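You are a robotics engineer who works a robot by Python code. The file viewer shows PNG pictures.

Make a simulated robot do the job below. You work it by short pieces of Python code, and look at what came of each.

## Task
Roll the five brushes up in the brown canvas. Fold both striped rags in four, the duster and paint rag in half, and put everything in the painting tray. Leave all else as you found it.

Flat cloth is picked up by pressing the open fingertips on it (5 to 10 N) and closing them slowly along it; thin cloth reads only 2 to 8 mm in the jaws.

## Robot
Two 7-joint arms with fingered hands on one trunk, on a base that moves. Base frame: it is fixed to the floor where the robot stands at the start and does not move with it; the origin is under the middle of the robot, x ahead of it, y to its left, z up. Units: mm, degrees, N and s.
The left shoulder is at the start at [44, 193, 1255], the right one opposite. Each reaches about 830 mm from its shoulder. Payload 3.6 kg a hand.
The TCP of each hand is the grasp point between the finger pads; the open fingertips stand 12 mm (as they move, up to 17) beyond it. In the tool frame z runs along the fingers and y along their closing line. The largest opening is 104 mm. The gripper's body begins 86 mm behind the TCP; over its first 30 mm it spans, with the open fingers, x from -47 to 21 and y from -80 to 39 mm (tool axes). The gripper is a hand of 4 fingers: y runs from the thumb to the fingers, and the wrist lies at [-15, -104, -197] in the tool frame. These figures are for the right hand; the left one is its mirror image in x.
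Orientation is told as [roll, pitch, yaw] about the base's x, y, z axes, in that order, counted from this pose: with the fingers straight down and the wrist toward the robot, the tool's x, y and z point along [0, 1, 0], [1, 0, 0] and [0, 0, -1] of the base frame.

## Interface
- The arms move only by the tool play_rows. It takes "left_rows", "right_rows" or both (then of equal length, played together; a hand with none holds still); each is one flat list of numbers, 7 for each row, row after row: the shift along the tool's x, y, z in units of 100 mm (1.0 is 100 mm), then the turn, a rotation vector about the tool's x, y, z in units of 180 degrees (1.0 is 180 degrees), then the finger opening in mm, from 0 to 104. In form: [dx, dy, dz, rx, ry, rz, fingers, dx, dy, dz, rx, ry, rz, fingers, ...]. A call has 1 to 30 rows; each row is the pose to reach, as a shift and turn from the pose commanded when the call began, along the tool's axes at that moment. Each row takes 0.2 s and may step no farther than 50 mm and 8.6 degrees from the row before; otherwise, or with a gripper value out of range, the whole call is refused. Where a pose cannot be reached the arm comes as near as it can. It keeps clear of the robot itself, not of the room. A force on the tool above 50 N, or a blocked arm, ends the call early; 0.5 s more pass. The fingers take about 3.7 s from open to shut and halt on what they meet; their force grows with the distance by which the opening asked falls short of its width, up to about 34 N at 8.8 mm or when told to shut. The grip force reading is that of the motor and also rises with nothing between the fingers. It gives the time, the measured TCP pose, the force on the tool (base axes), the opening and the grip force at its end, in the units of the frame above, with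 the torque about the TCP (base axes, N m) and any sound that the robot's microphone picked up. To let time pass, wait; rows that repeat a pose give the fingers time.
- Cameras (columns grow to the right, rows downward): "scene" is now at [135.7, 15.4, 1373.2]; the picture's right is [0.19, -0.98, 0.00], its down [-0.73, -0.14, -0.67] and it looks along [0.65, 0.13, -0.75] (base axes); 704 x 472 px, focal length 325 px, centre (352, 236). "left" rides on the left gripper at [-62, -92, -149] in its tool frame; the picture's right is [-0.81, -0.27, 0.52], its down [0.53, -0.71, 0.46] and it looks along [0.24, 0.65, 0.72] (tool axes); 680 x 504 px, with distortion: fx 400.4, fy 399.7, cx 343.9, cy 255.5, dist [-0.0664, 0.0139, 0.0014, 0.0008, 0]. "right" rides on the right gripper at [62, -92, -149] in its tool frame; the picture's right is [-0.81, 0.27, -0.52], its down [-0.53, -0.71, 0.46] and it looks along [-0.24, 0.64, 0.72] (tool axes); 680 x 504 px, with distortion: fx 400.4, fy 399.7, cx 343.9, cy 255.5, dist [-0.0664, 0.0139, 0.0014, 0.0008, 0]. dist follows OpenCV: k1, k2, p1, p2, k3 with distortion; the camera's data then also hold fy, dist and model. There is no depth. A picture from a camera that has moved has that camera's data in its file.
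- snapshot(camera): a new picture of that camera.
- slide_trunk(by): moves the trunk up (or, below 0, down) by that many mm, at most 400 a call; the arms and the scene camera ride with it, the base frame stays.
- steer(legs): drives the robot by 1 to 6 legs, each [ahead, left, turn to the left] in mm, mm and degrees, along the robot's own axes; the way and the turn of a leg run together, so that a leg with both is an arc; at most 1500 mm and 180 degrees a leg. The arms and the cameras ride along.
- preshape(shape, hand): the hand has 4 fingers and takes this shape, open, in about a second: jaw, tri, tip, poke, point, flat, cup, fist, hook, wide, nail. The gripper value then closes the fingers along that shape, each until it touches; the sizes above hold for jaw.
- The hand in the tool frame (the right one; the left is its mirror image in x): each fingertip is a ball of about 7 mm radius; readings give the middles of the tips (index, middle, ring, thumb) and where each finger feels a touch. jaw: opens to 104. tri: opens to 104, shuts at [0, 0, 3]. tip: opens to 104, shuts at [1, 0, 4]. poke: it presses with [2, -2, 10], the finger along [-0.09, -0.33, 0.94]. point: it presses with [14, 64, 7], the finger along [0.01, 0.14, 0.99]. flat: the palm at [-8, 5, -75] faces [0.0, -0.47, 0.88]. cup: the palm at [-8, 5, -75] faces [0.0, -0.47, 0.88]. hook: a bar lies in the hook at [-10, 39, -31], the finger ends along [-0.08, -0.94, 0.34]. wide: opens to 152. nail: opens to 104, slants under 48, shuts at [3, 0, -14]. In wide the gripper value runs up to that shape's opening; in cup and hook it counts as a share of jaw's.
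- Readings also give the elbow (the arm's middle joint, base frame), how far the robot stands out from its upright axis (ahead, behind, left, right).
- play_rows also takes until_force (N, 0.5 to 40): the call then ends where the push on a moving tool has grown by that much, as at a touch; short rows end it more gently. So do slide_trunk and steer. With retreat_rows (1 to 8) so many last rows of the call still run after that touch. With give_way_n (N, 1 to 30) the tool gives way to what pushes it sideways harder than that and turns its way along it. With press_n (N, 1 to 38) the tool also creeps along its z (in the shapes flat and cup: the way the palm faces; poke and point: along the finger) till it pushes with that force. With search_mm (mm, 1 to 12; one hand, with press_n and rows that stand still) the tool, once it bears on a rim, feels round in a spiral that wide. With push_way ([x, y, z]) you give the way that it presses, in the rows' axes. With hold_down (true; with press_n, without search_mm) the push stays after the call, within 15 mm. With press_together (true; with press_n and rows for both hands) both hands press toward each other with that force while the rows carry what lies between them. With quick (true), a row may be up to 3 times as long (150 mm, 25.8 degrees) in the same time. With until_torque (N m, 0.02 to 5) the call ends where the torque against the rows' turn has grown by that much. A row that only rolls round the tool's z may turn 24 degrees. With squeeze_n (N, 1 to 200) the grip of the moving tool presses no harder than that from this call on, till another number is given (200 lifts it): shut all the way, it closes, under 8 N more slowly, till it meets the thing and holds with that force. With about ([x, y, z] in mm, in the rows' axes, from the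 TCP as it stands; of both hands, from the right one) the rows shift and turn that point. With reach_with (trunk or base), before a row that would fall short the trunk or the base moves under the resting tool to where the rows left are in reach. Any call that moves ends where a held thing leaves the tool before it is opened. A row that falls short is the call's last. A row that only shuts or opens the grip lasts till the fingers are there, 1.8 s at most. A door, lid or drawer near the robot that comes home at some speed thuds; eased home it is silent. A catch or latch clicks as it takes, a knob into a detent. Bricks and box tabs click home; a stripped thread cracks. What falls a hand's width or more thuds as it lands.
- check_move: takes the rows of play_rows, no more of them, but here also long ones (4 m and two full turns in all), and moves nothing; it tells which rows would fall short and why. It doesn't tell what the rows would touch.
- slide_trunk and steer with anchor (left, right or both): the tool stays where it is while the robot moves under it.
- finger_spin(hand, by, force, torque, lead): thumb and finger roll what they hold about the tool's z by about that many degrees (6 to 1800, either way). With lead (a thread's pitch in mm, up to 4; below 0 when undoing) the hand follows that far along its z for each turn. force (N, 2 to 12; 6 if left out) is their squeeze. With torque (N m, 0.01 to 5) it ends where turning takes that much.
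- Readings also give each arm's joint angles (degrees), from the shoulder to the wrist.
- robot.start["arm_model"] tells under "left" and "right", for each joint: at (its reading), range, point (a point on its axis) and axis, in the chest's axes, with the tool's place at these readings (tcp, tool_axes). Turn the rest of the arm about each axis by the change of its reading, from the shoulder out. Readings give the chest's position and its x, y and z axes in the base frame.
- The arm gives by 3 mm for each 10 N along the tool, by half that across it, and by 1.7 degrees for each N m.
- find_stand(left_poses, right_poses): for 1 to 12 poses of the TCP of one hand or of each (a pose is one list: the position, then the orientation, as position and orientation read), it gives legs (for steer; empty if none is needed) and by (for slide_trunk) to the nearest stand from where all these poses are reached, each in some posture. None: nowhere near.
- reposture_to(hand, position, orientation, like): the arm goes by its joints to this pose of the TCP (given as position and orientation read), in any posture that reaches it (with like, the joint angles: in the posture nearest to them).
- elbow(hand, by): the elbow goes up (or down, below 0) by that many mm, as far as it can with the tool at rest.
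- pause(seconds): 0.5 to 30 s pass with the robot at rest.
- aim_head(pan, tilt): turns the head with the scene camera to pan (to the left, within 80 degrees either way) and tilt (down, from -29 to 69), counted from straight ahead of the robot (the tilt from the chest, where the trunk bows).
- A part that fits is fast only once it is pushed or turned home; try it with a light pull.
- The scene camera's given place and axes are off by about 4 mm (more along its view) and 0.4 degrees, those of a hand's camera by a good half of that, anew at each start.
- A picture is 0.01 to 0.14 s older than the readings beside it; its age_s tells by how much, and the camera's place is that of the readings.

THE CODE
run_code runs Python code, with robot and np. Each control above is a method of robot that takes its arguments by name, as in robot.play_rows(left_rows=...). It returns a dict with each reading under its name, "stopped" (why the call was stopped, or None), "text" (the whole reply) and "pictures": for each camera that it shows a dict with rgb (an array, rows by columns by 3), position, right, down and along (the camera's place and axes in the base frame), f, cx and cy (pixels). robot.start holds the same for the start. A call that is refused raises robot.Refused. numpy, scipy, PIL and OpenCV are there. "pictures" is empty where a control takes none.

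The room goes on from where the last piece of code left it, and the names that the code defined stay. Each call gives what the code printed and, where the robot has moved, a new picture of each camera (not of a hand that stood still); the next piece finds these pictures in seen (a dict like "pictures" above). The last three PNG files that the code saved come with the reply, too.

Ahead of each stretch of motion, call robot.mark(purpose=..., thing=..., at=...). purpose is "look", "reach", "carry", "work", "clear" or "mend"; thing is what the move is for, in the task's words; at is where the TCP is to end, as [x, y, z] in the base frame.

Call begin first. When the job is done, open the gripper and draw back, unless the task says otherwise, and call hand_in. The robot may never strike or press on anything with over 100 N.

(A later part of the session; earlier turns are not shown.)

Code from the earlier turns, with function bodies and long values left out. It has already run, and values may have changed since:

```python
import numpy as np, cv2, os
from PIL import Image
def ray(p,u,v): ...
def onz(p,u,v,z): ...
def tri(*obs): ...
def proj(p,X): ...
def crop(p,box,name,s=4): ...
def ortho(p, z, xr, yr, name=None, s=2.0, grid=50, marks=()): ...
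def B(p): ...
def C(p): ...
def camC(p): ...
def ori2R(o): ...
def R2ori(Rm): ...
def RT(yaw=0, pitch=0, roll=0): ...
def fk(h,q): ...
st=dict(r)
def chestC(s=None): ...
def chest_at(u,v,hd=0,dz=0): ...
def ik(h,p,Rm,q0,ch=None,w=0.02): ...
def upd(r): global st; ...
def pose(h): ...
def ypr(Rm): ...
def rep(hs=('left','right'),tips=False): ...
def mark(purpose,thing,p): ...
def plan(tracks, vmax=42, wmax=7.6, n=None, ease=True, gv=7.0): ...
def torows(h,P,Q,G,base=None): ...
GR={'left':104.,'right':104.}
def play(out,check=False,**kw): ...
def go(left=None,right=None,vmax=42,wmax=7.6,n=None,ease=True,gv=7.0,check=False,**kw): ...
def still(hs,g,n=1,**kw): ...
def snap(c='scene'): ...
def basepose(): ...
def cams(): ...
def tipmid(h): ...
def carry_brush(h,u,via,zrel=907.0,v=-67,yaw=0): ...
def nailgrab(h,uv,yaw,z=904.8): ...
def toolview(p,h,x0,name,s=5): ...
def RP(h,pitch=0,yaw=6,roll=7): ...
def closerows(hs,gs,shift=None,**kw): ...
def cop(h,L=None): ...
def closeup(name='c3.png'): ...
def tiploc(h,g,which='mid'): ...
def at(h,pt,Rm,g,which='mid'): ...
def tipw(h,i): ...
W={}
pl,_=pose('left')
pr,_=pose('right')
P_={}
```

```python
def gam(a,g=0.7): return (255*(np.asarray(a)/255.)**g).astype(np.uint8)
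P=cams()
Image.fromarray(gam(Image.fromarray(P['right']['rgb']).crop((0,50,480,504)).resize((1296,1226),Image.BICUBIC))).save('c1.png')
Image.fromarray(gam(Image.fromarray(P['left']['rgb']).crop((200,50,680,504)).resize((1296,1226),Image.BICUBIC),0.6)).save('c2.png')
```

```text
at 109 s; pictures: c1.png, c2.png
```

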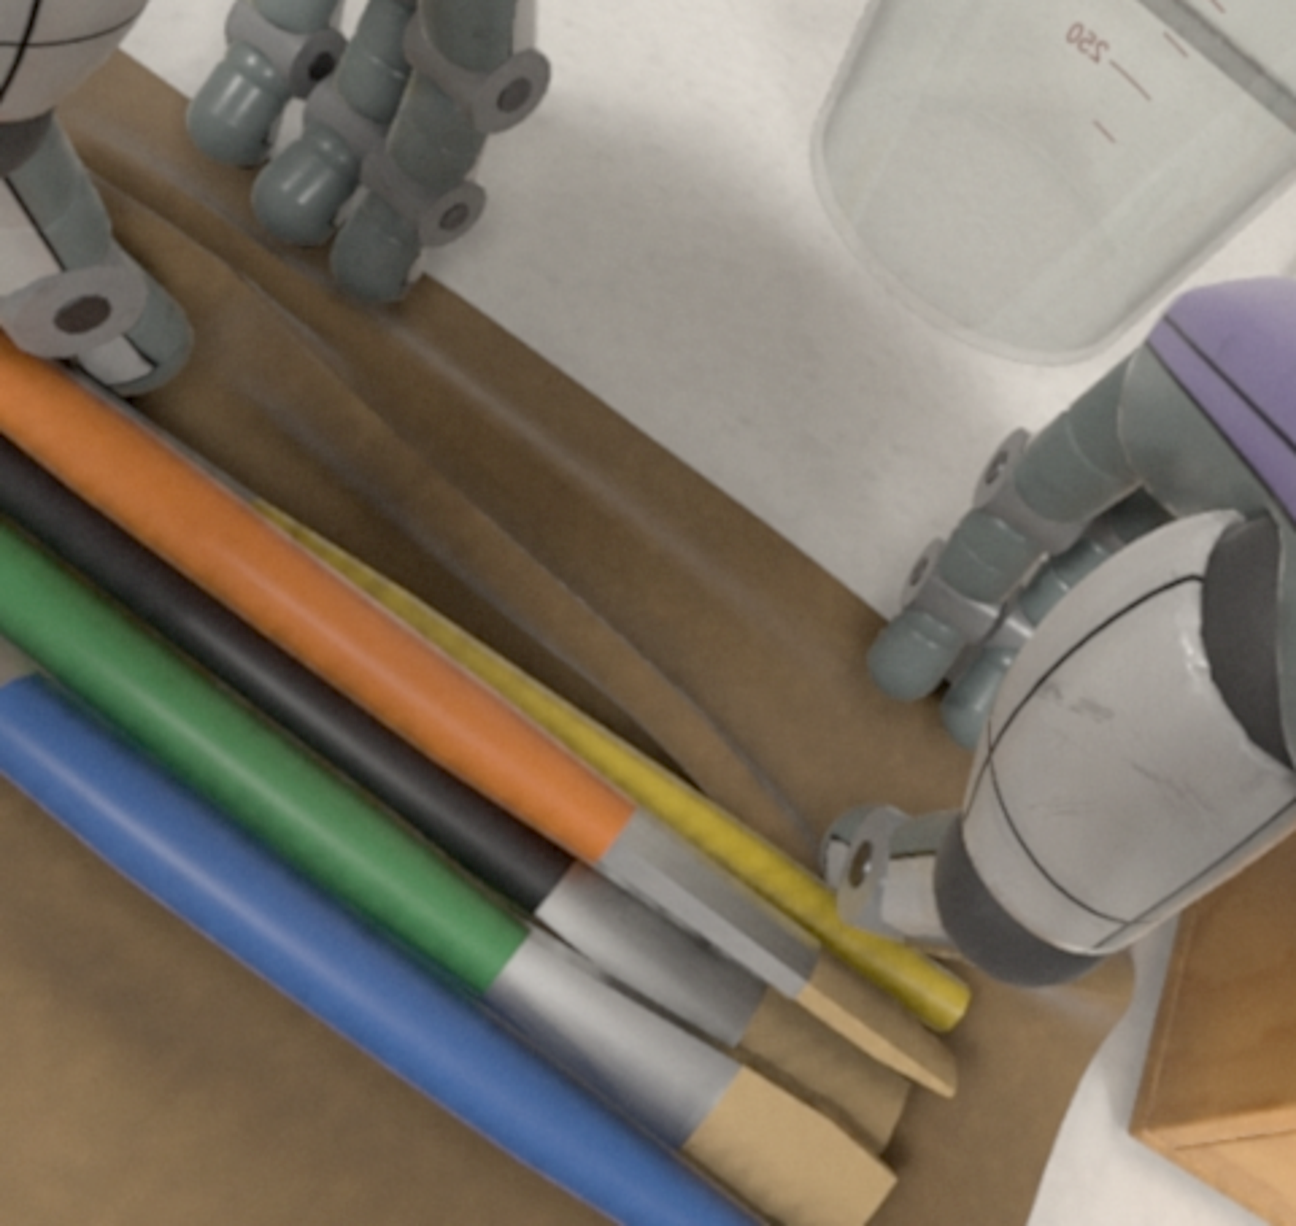

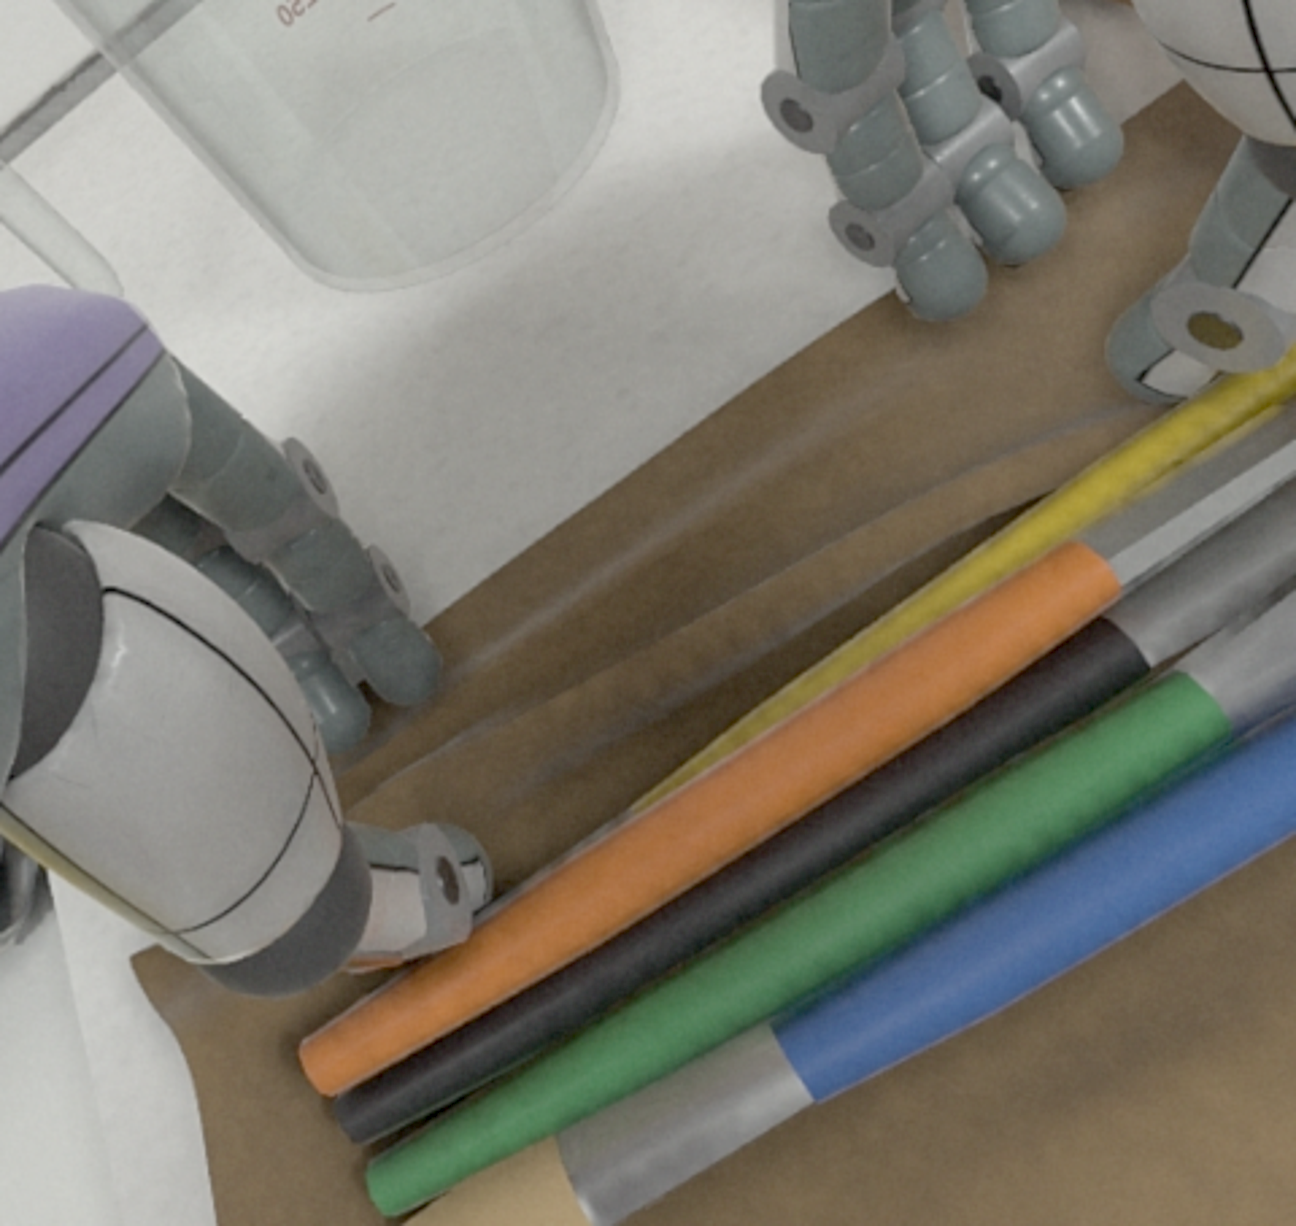

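```python
pl,_=pose('left')
gs=[22,18,14,10,5,0,0,0]
P_={'left':(np.array([pl+[-(26-g)/4,0,0] for g in gs]),np.array([RP('left',-2-4*(26-g)/26,7,3) for g in gs]),np.array(gs,float))}
play(P_,press_n=5)
rep(tips=True);print(cop('left'))
closeup()
```

```text
t 112.3 stopped: None
  left [568.8   1.  920.3] ypr [-6.7 -6.5 -2. ] w 5.6 gf 19.5 F [1.1 1.1 6.8] q [48, 22, -48, 84, 17, -61, 40] elb [ 216.  211. 1089.]
    tips [[-7.0, 10.5, 3.9], [11.2, 6.6, 2.6], [27.9, 5.5, -0.3], [-0.6, -1.2, 0.2]] -> [[578.8, -7.3, 917.9], [577.0, 11.2, 918.1], [577.6, 28.1, 920.3], [567.6, 0.5, 920.0]] {'left_touch': [[-4.9, 10.0, 11.9], None, None, None]}
  right [ 575.1 -132.9  922.4] ypr [ 6.9 -1.1  2.7] w 18.9 gf 0.7 F [ 1.1 -0.6  7.3] q [49, 15, -44, 77, 19, -66, 34] elb [ 232. -331. 1090.]
    tips [[6.1, 16.2, 4.1], [-10.9, 15.7, 2.6], [-27.7, 11.2, -0.3], [0.8, -16.4, 1.6]] -> [[590.5, -124.7, 918.9], [592.0, -141.7, 919.6], [589.6, -159.1, 921.6], [558.8, -134.0, 920.5]] {'right_touch': [None, None, None, [4.8, -18.9, 12.3]]}
  extra {'left_mean force': [0.51, 0.23, 7.0], 'right_mean force': [1.2, 0.22, 7.33], "left joints allow a turn about the tool's z of": [90.0, -40.0]}
(np.float64(12.2), np.float64(-1.6), np.float64(6.8))
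at 113 s; pictures: scene, right, left, c3.png
```

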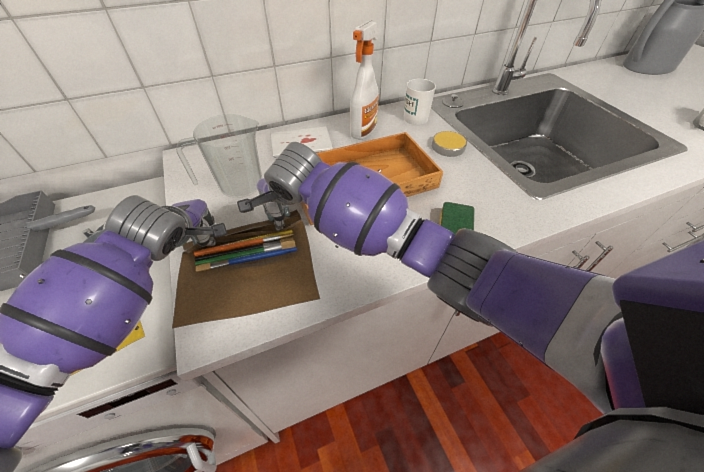

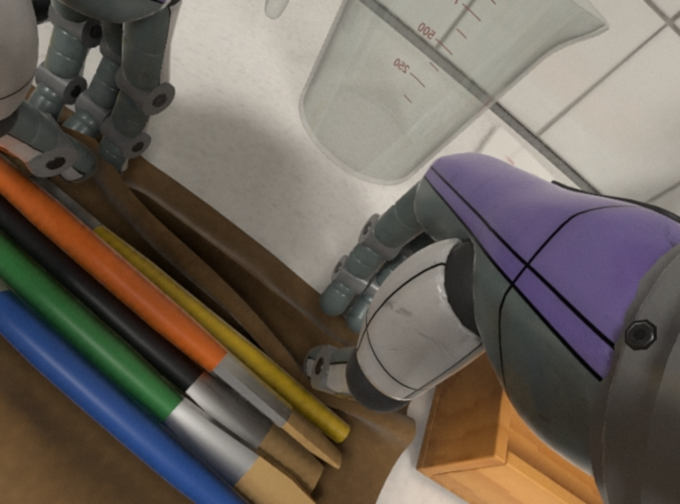

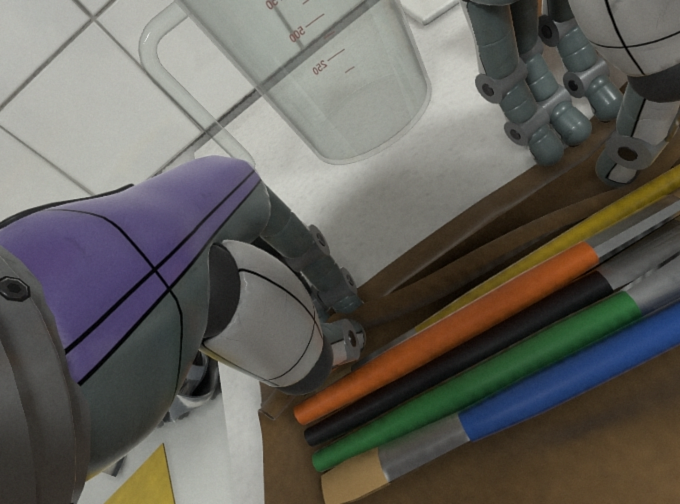

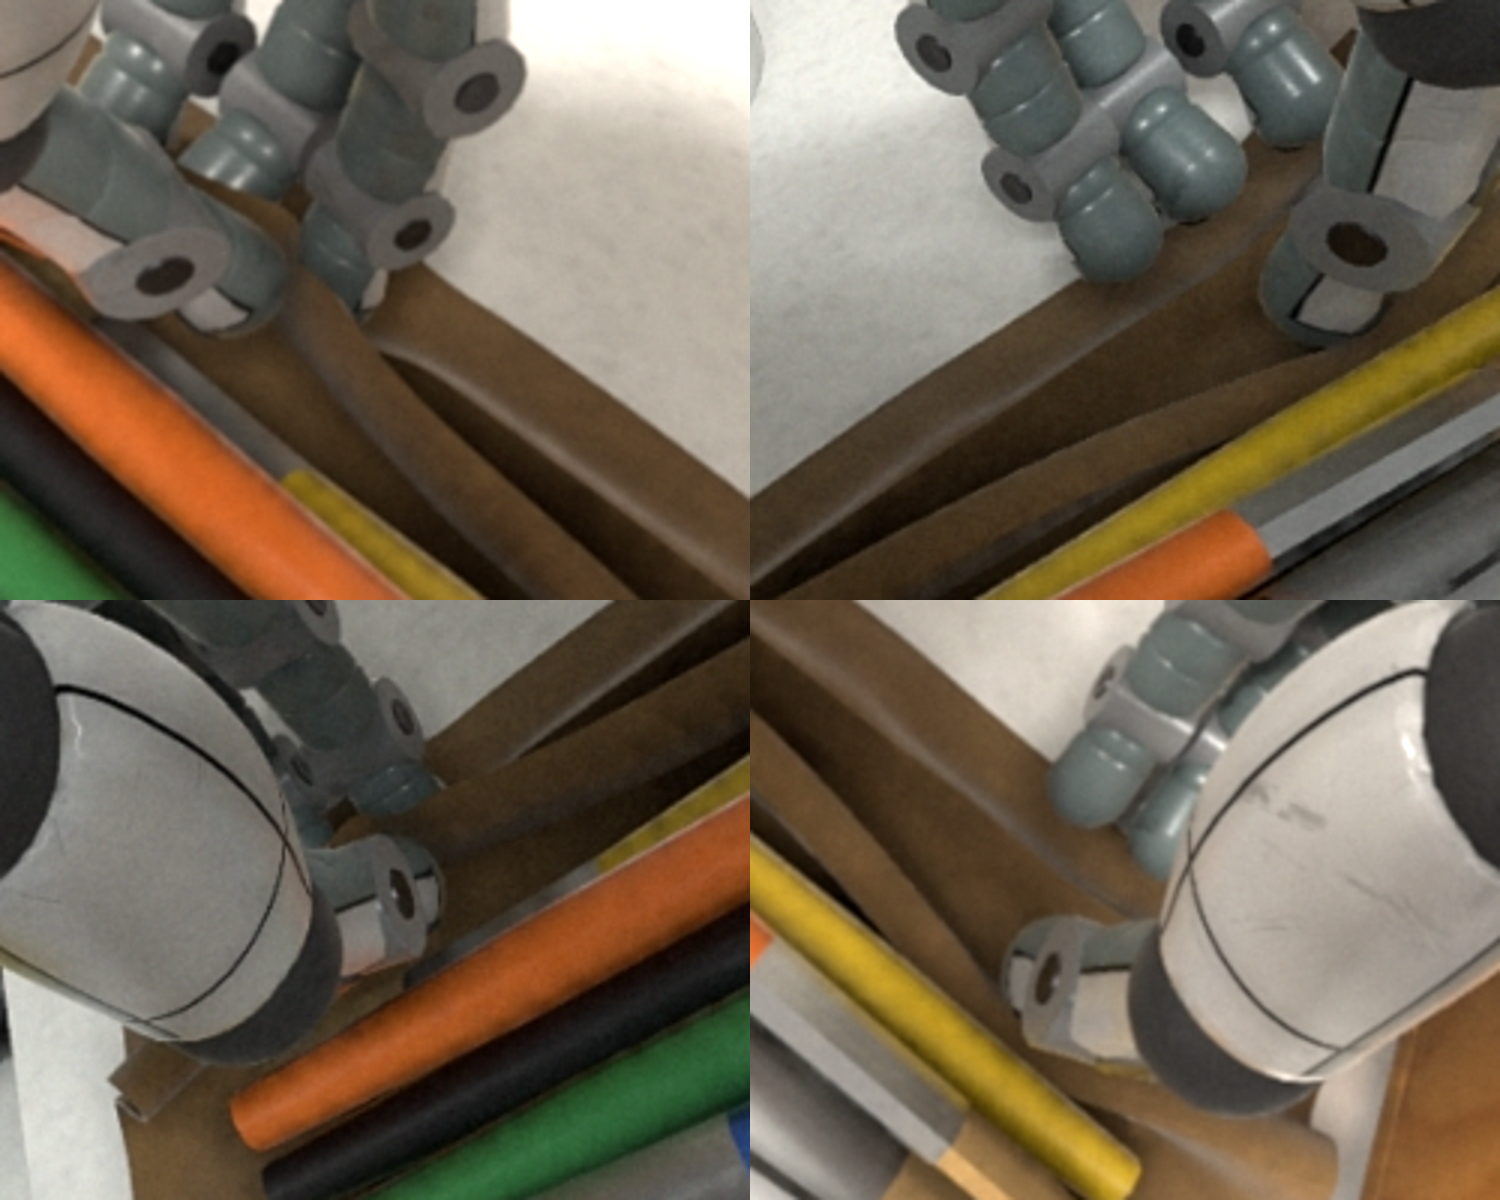

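```python
mark('mend','brown canvas, far edge',(584,-130,923))
GR['right']=24.
go(right=[at('right',(592,-141,918.5),RP('right',5,7,3),25),at('right',(613,-138,918.3),RP('right',4,7,3),44)],vmax=6,wmax=3,gv=4,press_n=3)
rep(['right'],True)
p,_=pose('right')
go(right=[((584.5,p[1],923),RP('right',-1.6,7,3),44)],n=3,ease=False,press_n=5)
still('right',None,2,press_n=5)
rep(['right'],True);print(cop('right'))
closeup()
```

```text
t 115.2 stopped: None
  right [ 582.3 -131.5  925.3] ypr [6.9 3.8 3.5] w 45.1 gf 0.1 F [-1.  -0.7  6.2] q [53, 12, -43, 70, 24, -68, 30] elb [ 248. -317. 1105.]
    tips [[5.8, 29.1, 4.2], [-10.0, 30.7, 4.0], [-27.3, 29.4, 0.0], [-0.2, -30.2, 2.8]] -> [[610.1, -122.0, 919.5], [613.6, -137.5, 918.7], [614.6, -155.0, 921.7], [552.2, -135.1, 924.5]] {}
  extra {"right joints allow a turn about the tool's z of": [70.0, -60.0]}
t 117.2 stopped: None
  right [ 584.4 -131.2  923.2] ypr [ 6.8 -1.5  3.1] w 44.1 gf 0.0 F [-0.2  0.1  4.2] q [50, 14, -43, 75, 20, -64, 33] elb [ 236. -325. 1093.]
    tips [[5.8, 29.1, 4.2], [-11.3, 29.5, 3.8], [-27.3, 29.4, 0.0], [-0.2, -30.2, 2.8]] -> [[612.7, -121.7, 920.1], [615.1, -138.7, 919.6], [616.8, -154.8, 922.5], [554.5, -134.8, 919.6]] {}
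  extra {'left_mean force': [0.38, 0.14, 7.01], 'right_mean force': [-0.43, 0.3, 4.2], "right joints allow a turn about the tool's z of": [80.0, -70.0]}
(np.float64(14.1), np.float64(-4.5), np.float64(4.2))
at 117 s; pictures: scene, right, c3.png
```

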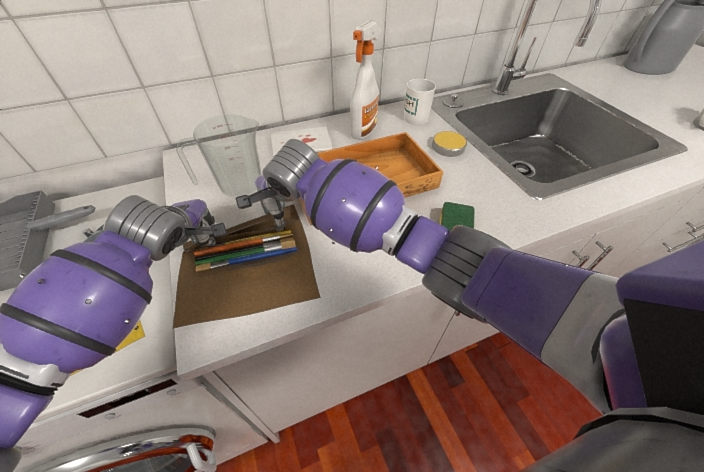

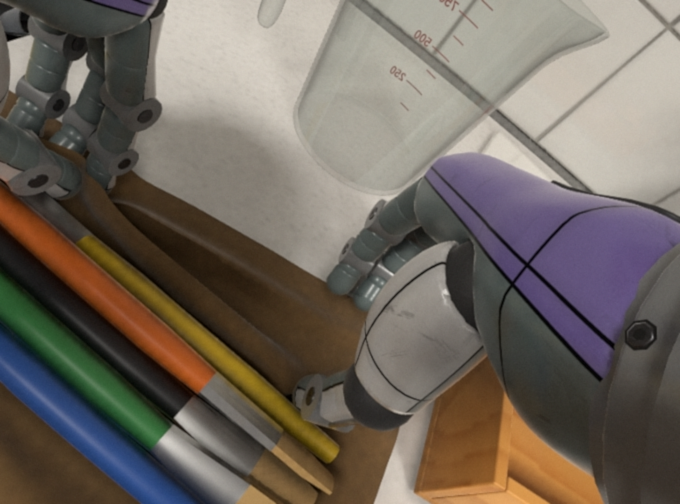

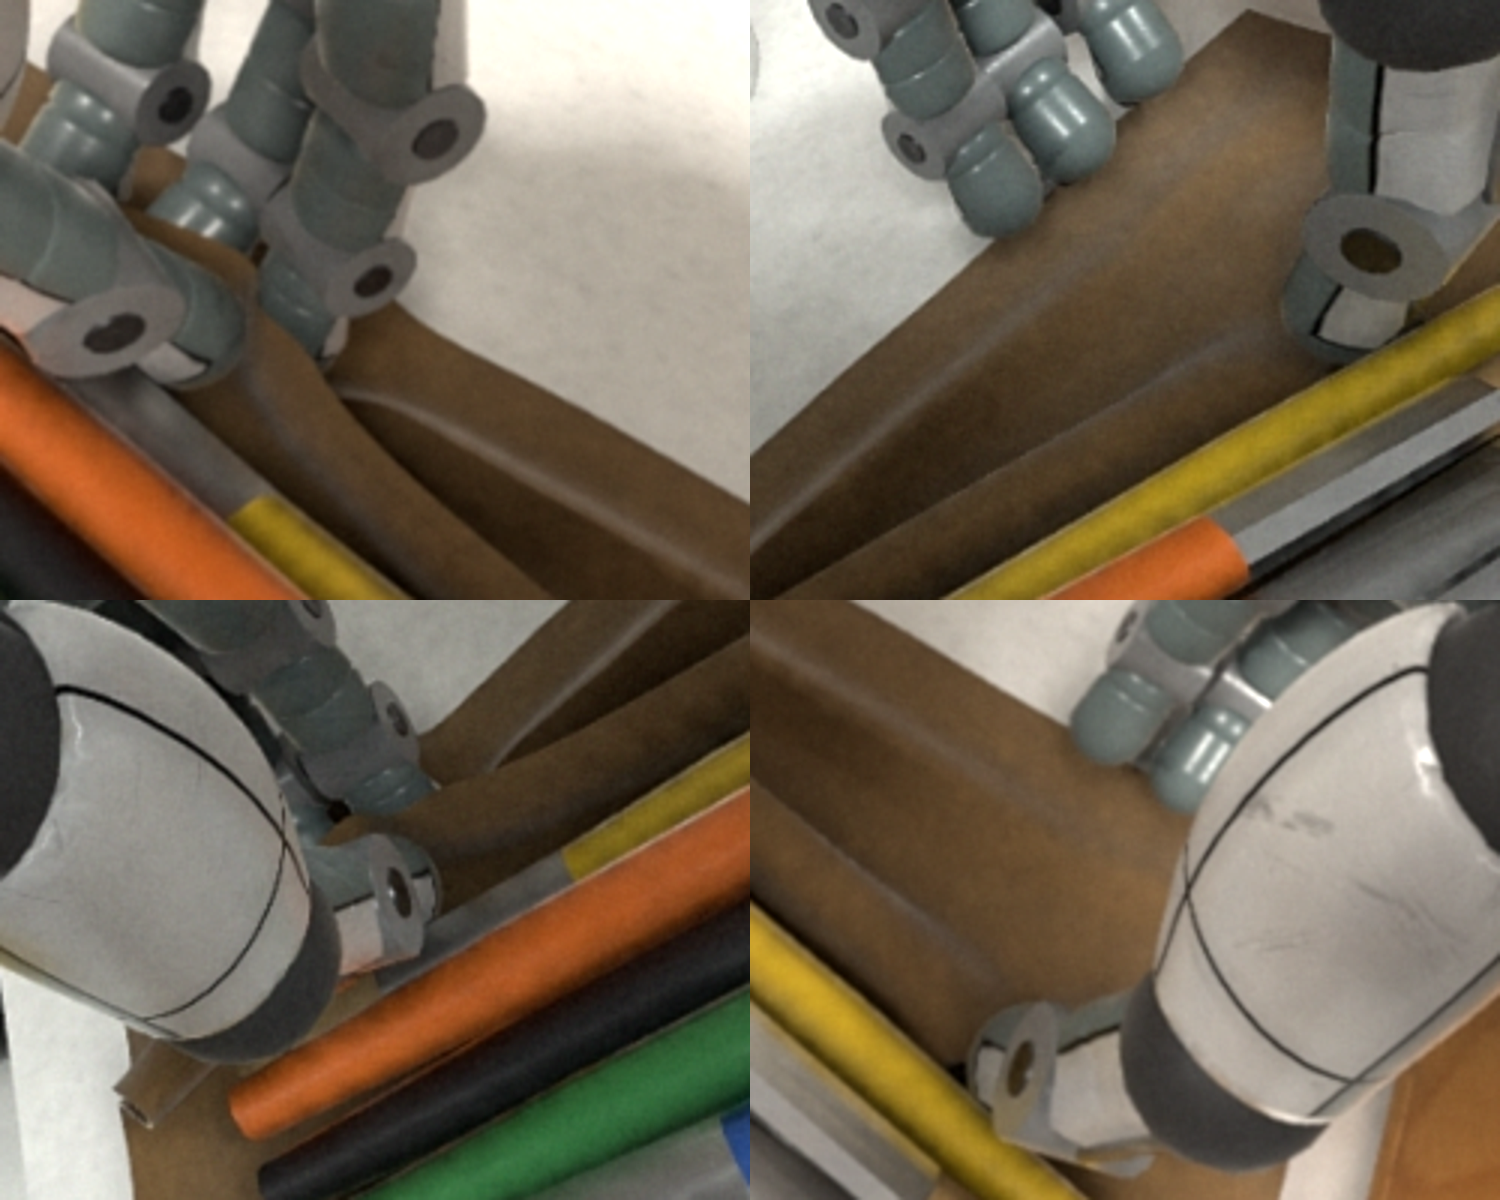

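```python
mark('work','brown canvas, far edge',(574,-131,922))
pr,_=pose('right')
gs=[44,44,41,38,35,32,29,26]
P_={'right':(np.array([pr+[-(44-g)*0.45,0,0] for g in gs]),np.array([RP('right',-2.3-1.2*(44-g)/18,7,3) for g in gs]),np.array(gs,float))}
play(P_,press_n=6)
rep(['right'],True);print(cop('right'))
closeup()
```

```text
t 119.3 stopped: None
  right [ 578.4 -130.2  922.7] ypr [ 7.2 -3.6  2.4] w 25.9 gf 0.0 F [ 2.4  0.7 10.5] q [48, 15, -44, 78, 17, -64, 34] elb [ 228. -330. 1087.]
    tips [[6.8, 20.9, 3.5], [-11.2, 21.4, 4.6], [-28.3, 20.3, 0.1], [-0.1, -15.7, 2.4]] -> [[598.4, -120.7, 920.8], [601.3, -138.4, 919.0], [602.1, -155.7, 922.7], [563.0, -132.2, 919.3]] {'right_touch': [None, None, None, [3.9, -18.1, 11.3]]}
  extra {"right joints allow a turn about the tool's z of": [60.0, -80.0]}
(np.float64(-21.8), np.float64(-4.6), np.float64(10.5))
at 120 s; pictures: scene, right, c3.png
```

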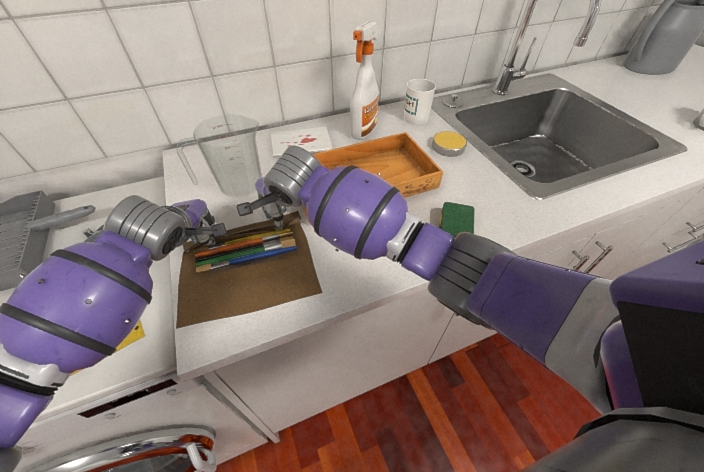

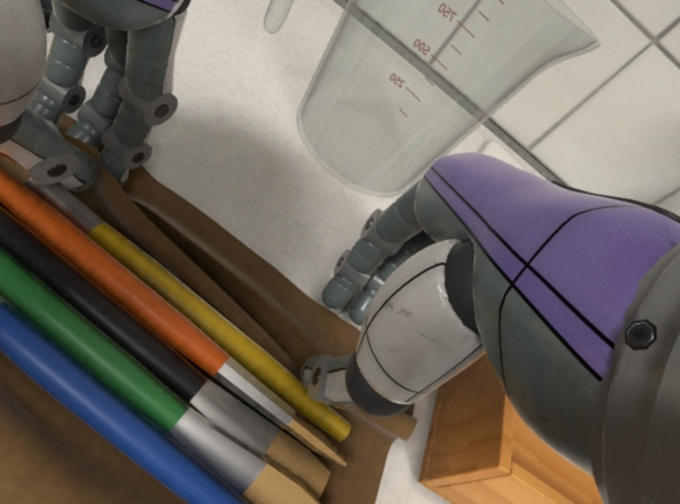

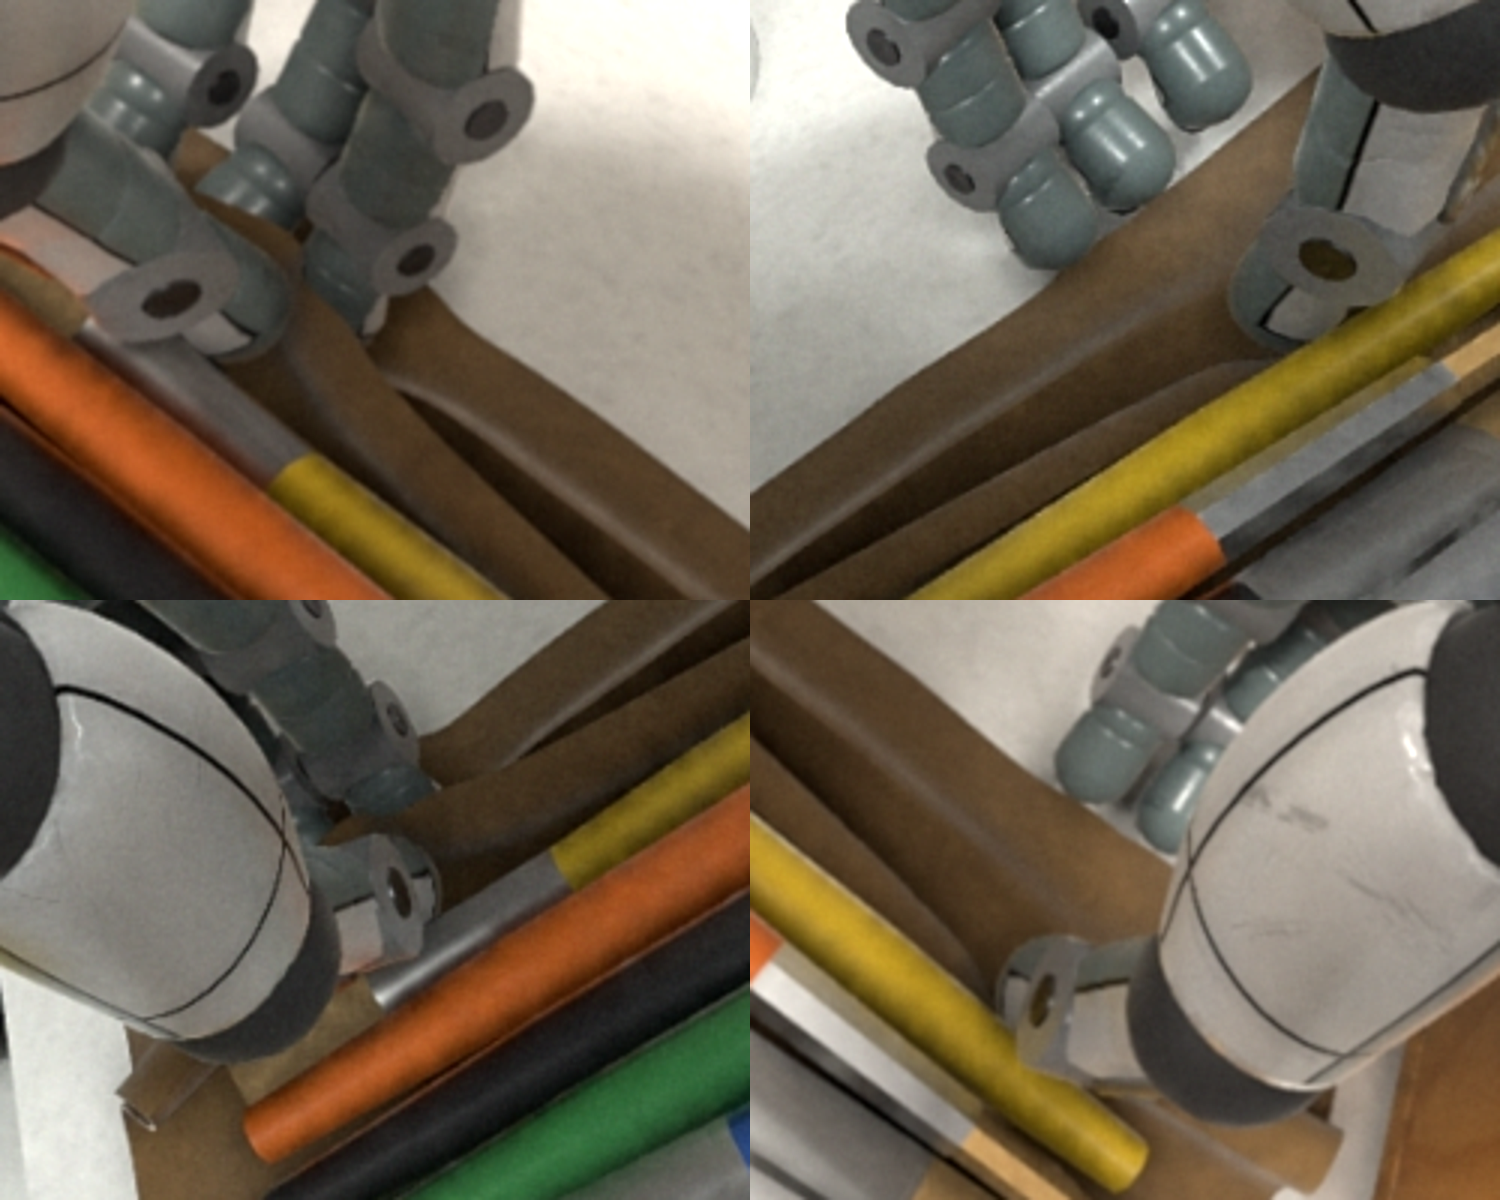

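```python
mark('mend','brown canvas, far edge',(575,-115,950))
pr,_=pose('right');pl,Rl=pose('left')
go(right=[(pr+[2,0,10],RP('right',0,8,4),28),((578,-118,950),RP('right',8,11,6),34)],left=[(pl+[3,0,5],RP('left',-3,9,4),0),(pl+[10,0,14],RP('left',0,11,6),0)],vmax=10)
rep(tips=True)
ortho(snap('right'),922,(470,670),(-220,90),'o1.png',s=4,grid=20)
ortho(snap('left'),922,(470,670),(-220,90),'o2.png',s=4,grid=20)
```

```text
t 122.1 stopped: None
  left [5.781e+02 6.000e-01 9.295e+02] ypr [-10.8   0.4  -5.9] w 4.5 gf 20.3 F [-0.3 -0.3  0.1] q [53, 21, -47, 76, 32, -62, 29] elb [ 238.  206. 1109.]
    tips [[-7.0, 10.5, 3.9], [10.6, 7.2, 3.0], [28.2, 4.3, 0.5], [-1.2, -1.0, -1.1]] -> [[587.0, -8.6, 926.3], [587.1, 9.3, 925.4], [587.6, 27.3, 926.1], [577.0, -0.3, 930.7]] {}
  right [ 577. -119.  943.] ypr [10.8  8.2  7.4] w 33.9 gf 0.0 F [ 0.  -0.3 -0.2] q [56, 12, -41, 68, 32, -72, 25] elb [ 259. -313. 1116.]
    tips [[5.5, 23.7, 3.8], [-11.1, 24.2, 4.0], [-27.8, 23.7, 0.1], [-0.6, -25.1, 2.7]] -> [[598.5, -108.8, 936.6], [601.8, -124.9, 934.2], [604.7, -141.7, 936.0], [552.3, -123.9, 943.9]] {}
  extra {"left joints allow a turn about the tool's z of": [70.0, -50.0], "right joints allow a turn about the tool's z of": [70.0, -60.0]}
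at 123 s; pictures: scene, right, left, o1.png, o2.png
```

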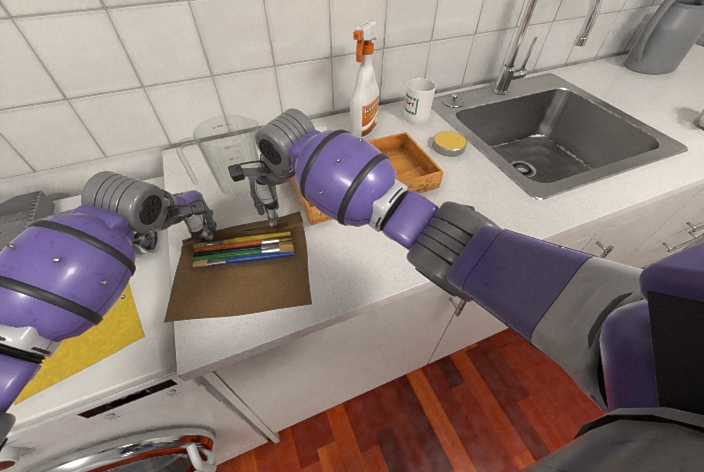

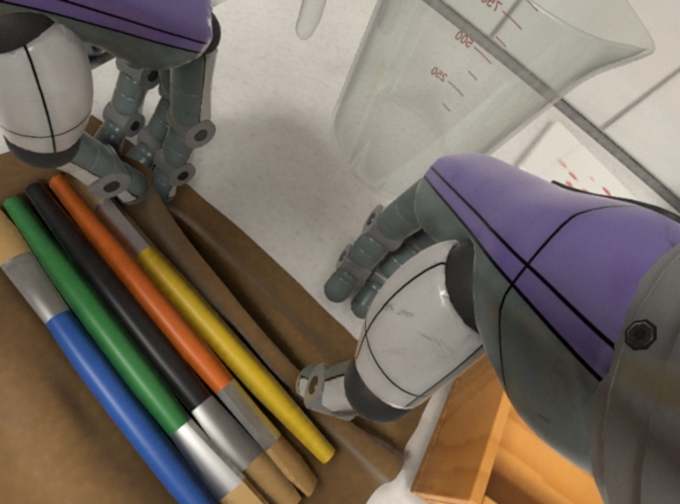

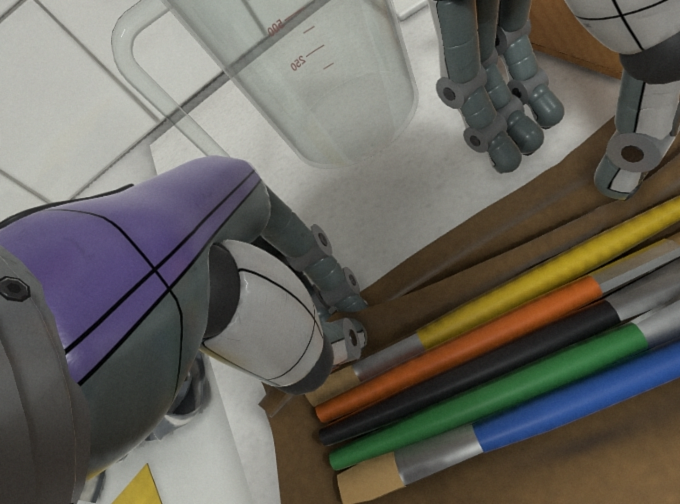

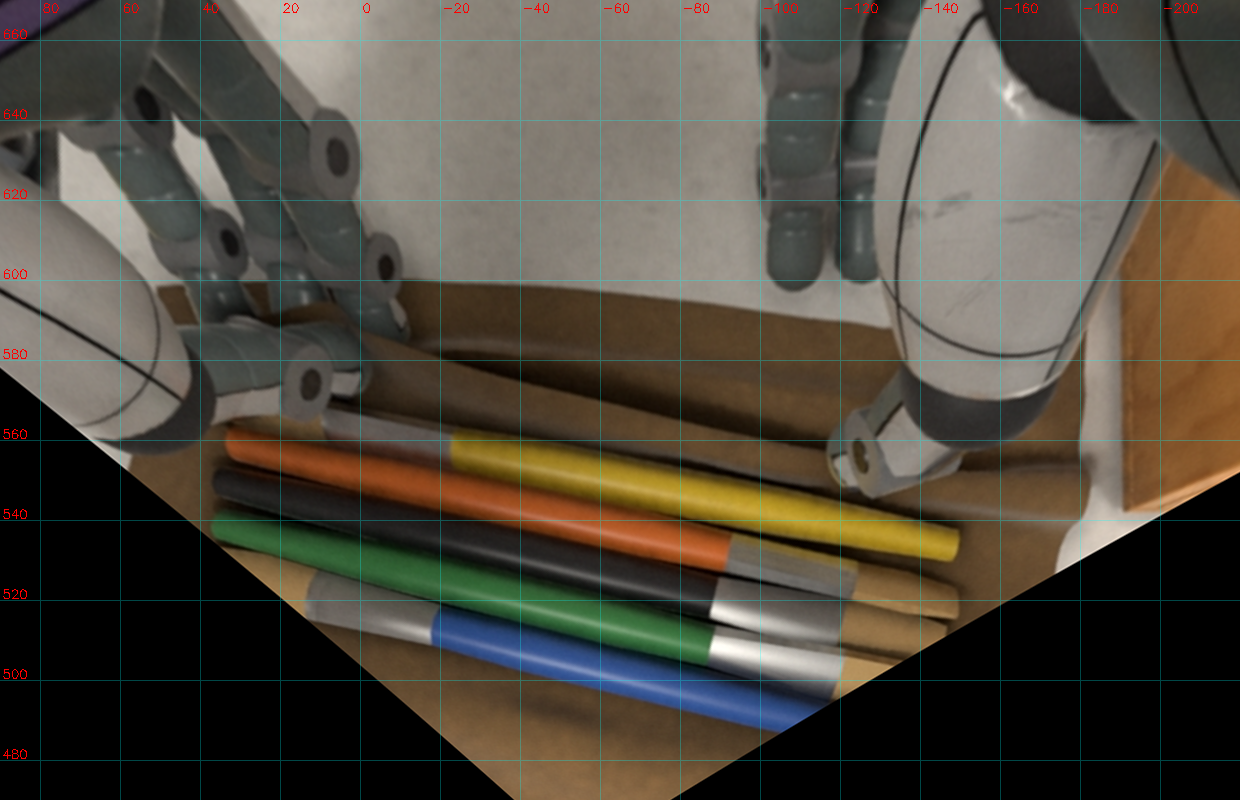

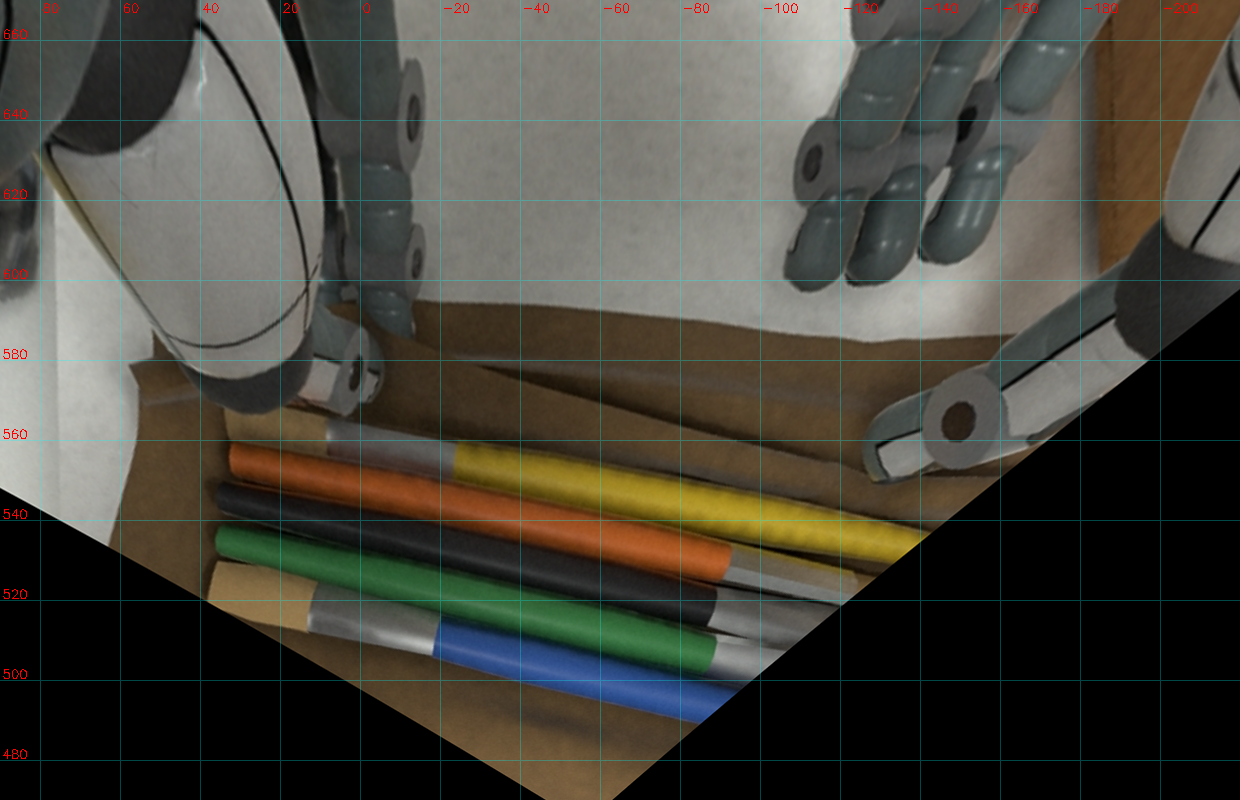

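```python
mark('reach','brown canvas, far edge',(567,-121,924))
Rm=RP('right',2,0,6)
go(right=[at('right',(545,-120,937),Rm,31,'thumb'),at('right',(544,-120,922),Rm,31,'thumb')],vmax=8,wmax=5)
rep(['right'],True);print(cop('right'))
closeup()
```

```text
t 124.8 stopped: None
  right [ 567.4 -120.3  924.2] ypr [0.3 1.8 6.1] w 32.2 gf 0.2 F [0.5 0.2 2.5] q [49, 13, -42, 78, 18, -70, 41] elb [ 232. -319. 1088.]
    tips [[6.3, 23.0, 4.2], [-10.4, 22.8, 3.5], [-27.8, 23.7, 0.1], [-0.4, -24.3, 3.5]] -> [[590.2, -113.5, 920.0], [590.1, -130.1, 918.9], [591.1, -147.8, 920.4], [543.0, -120.5, 921.4]] {}
  extra {"right joints allow a turn about the tool's z of": [70.0, -80.0]}
(np.float64(9.4), np.float64(-4.4), np.float64(2.5))
at 125 s; pictures: scene, right, c3.png
```

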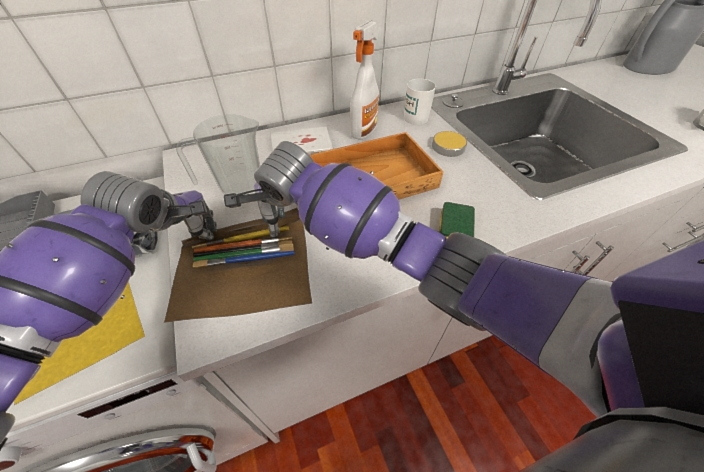

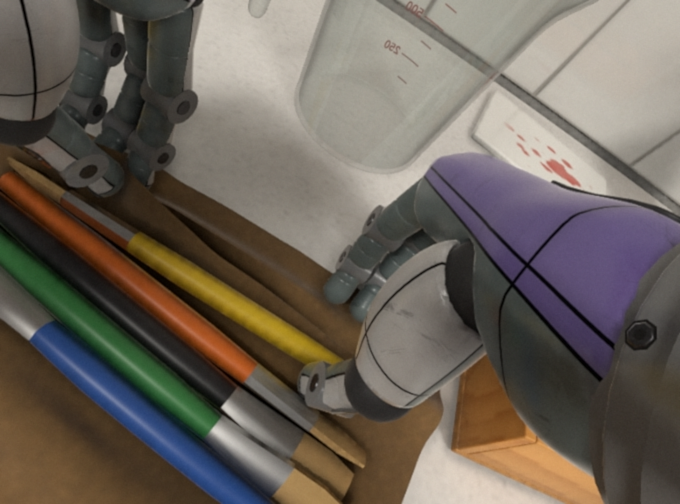

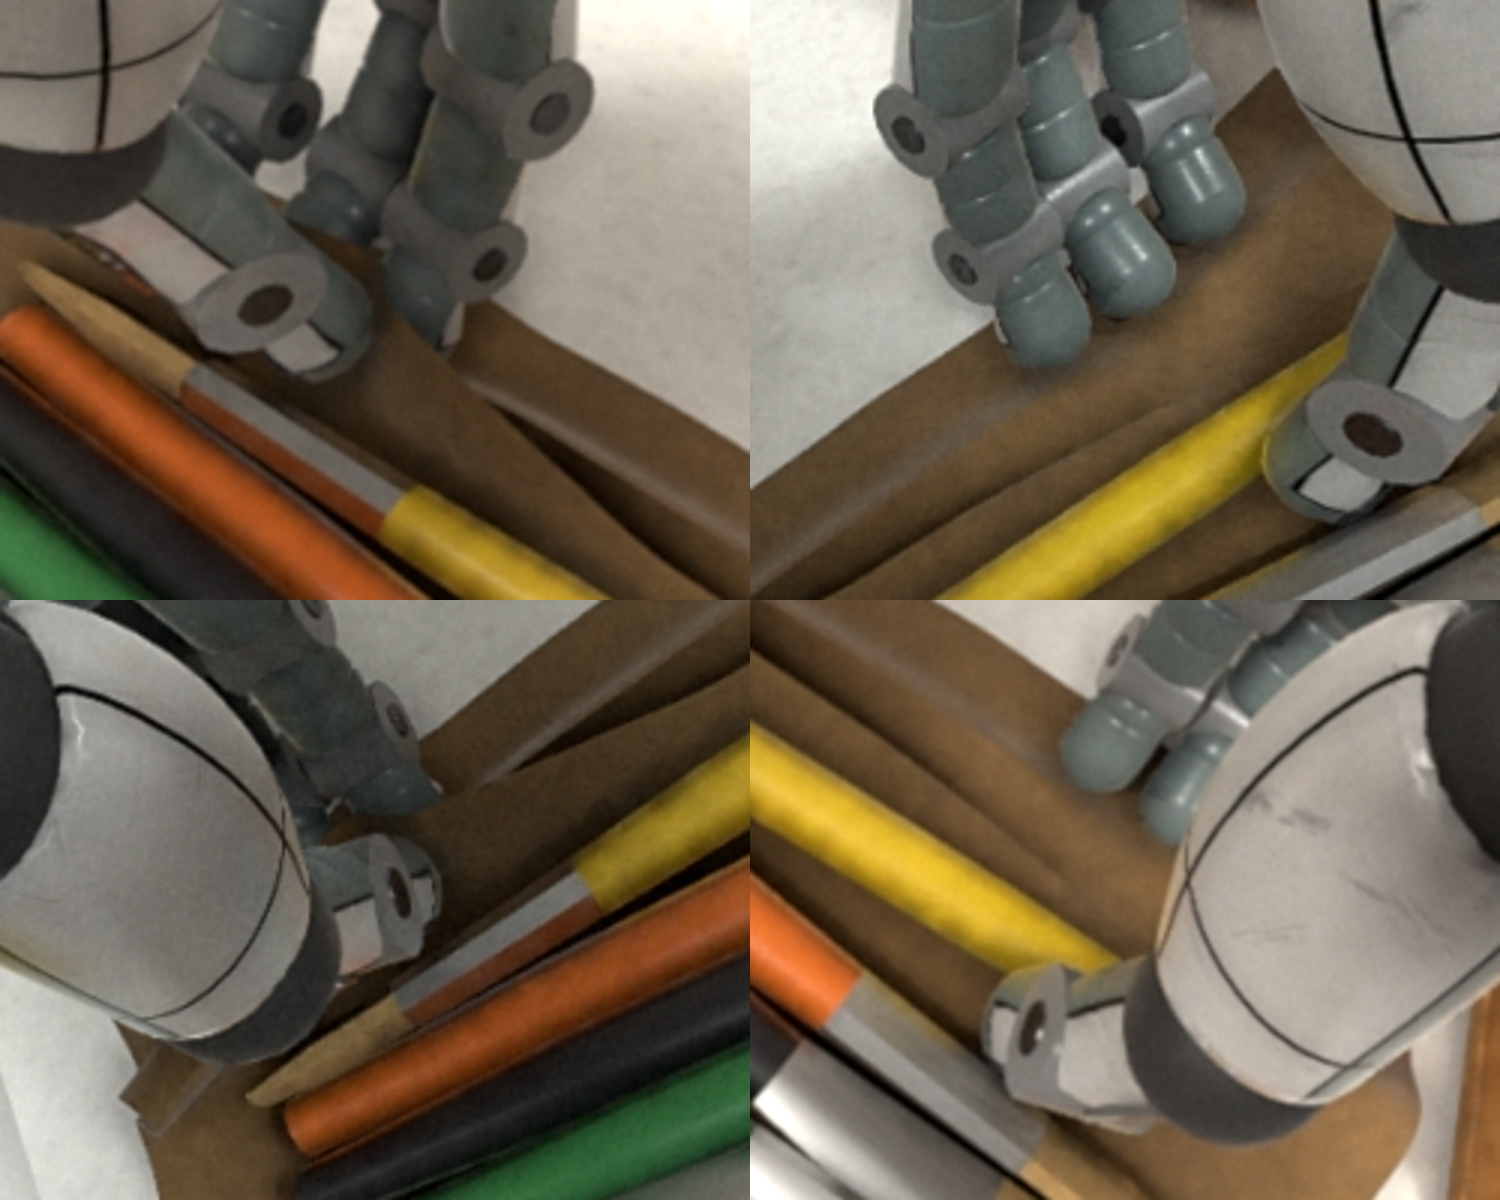

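```python
def cbase(h):
    p,Rm=pose(h);F=C(st[h+'_force']);return p-np.array([0,0,0.0]),Rm
mark('mend','brown canvas, far edge',(575,-122,925))
go(right=[at('right',(590,-130,918.7),RP('right',24,3,6),31),at('right',(613,-130,918.7),RP('right',20,5,5),14),at('right',(614,-130,918.7),RP('right',6,6,4),14)],vmax=6,wmax=6,gv=4,press_n=3)
rep(['right'],True);print(cop('right'))
closeup()
```

```text
t 128.4 stopped: None
  right [ 598.4 -120.1  924.1] ypr [6.  6.  4.6] w 14.0 gf 0.1 F [-0.3  0.3  4. ] q [57, 8, -42, 61, 25, -67, 28] elb [ 263. -294. 1118.]
    tips [[6.4, 15.3, 3.4], [-11.2, 12.2, 3.8], [-28.0, 13.7, 0.4], [0.3, -14.8, 3.3]] -> [[612.5, -111.9, 919.6], [611.1, -129.7, 918.2], [614.6, -146.5, 920.0], [583.4, -121.1, 922.4]] {}
  extra {"right joints allow a turn about the tool's z of": [60.0, -50.0]}
(np.float64(1.7), np.float64(-6.4), np.float64(4.0))
at 129 s; pictures: scene, right, c3.png
```

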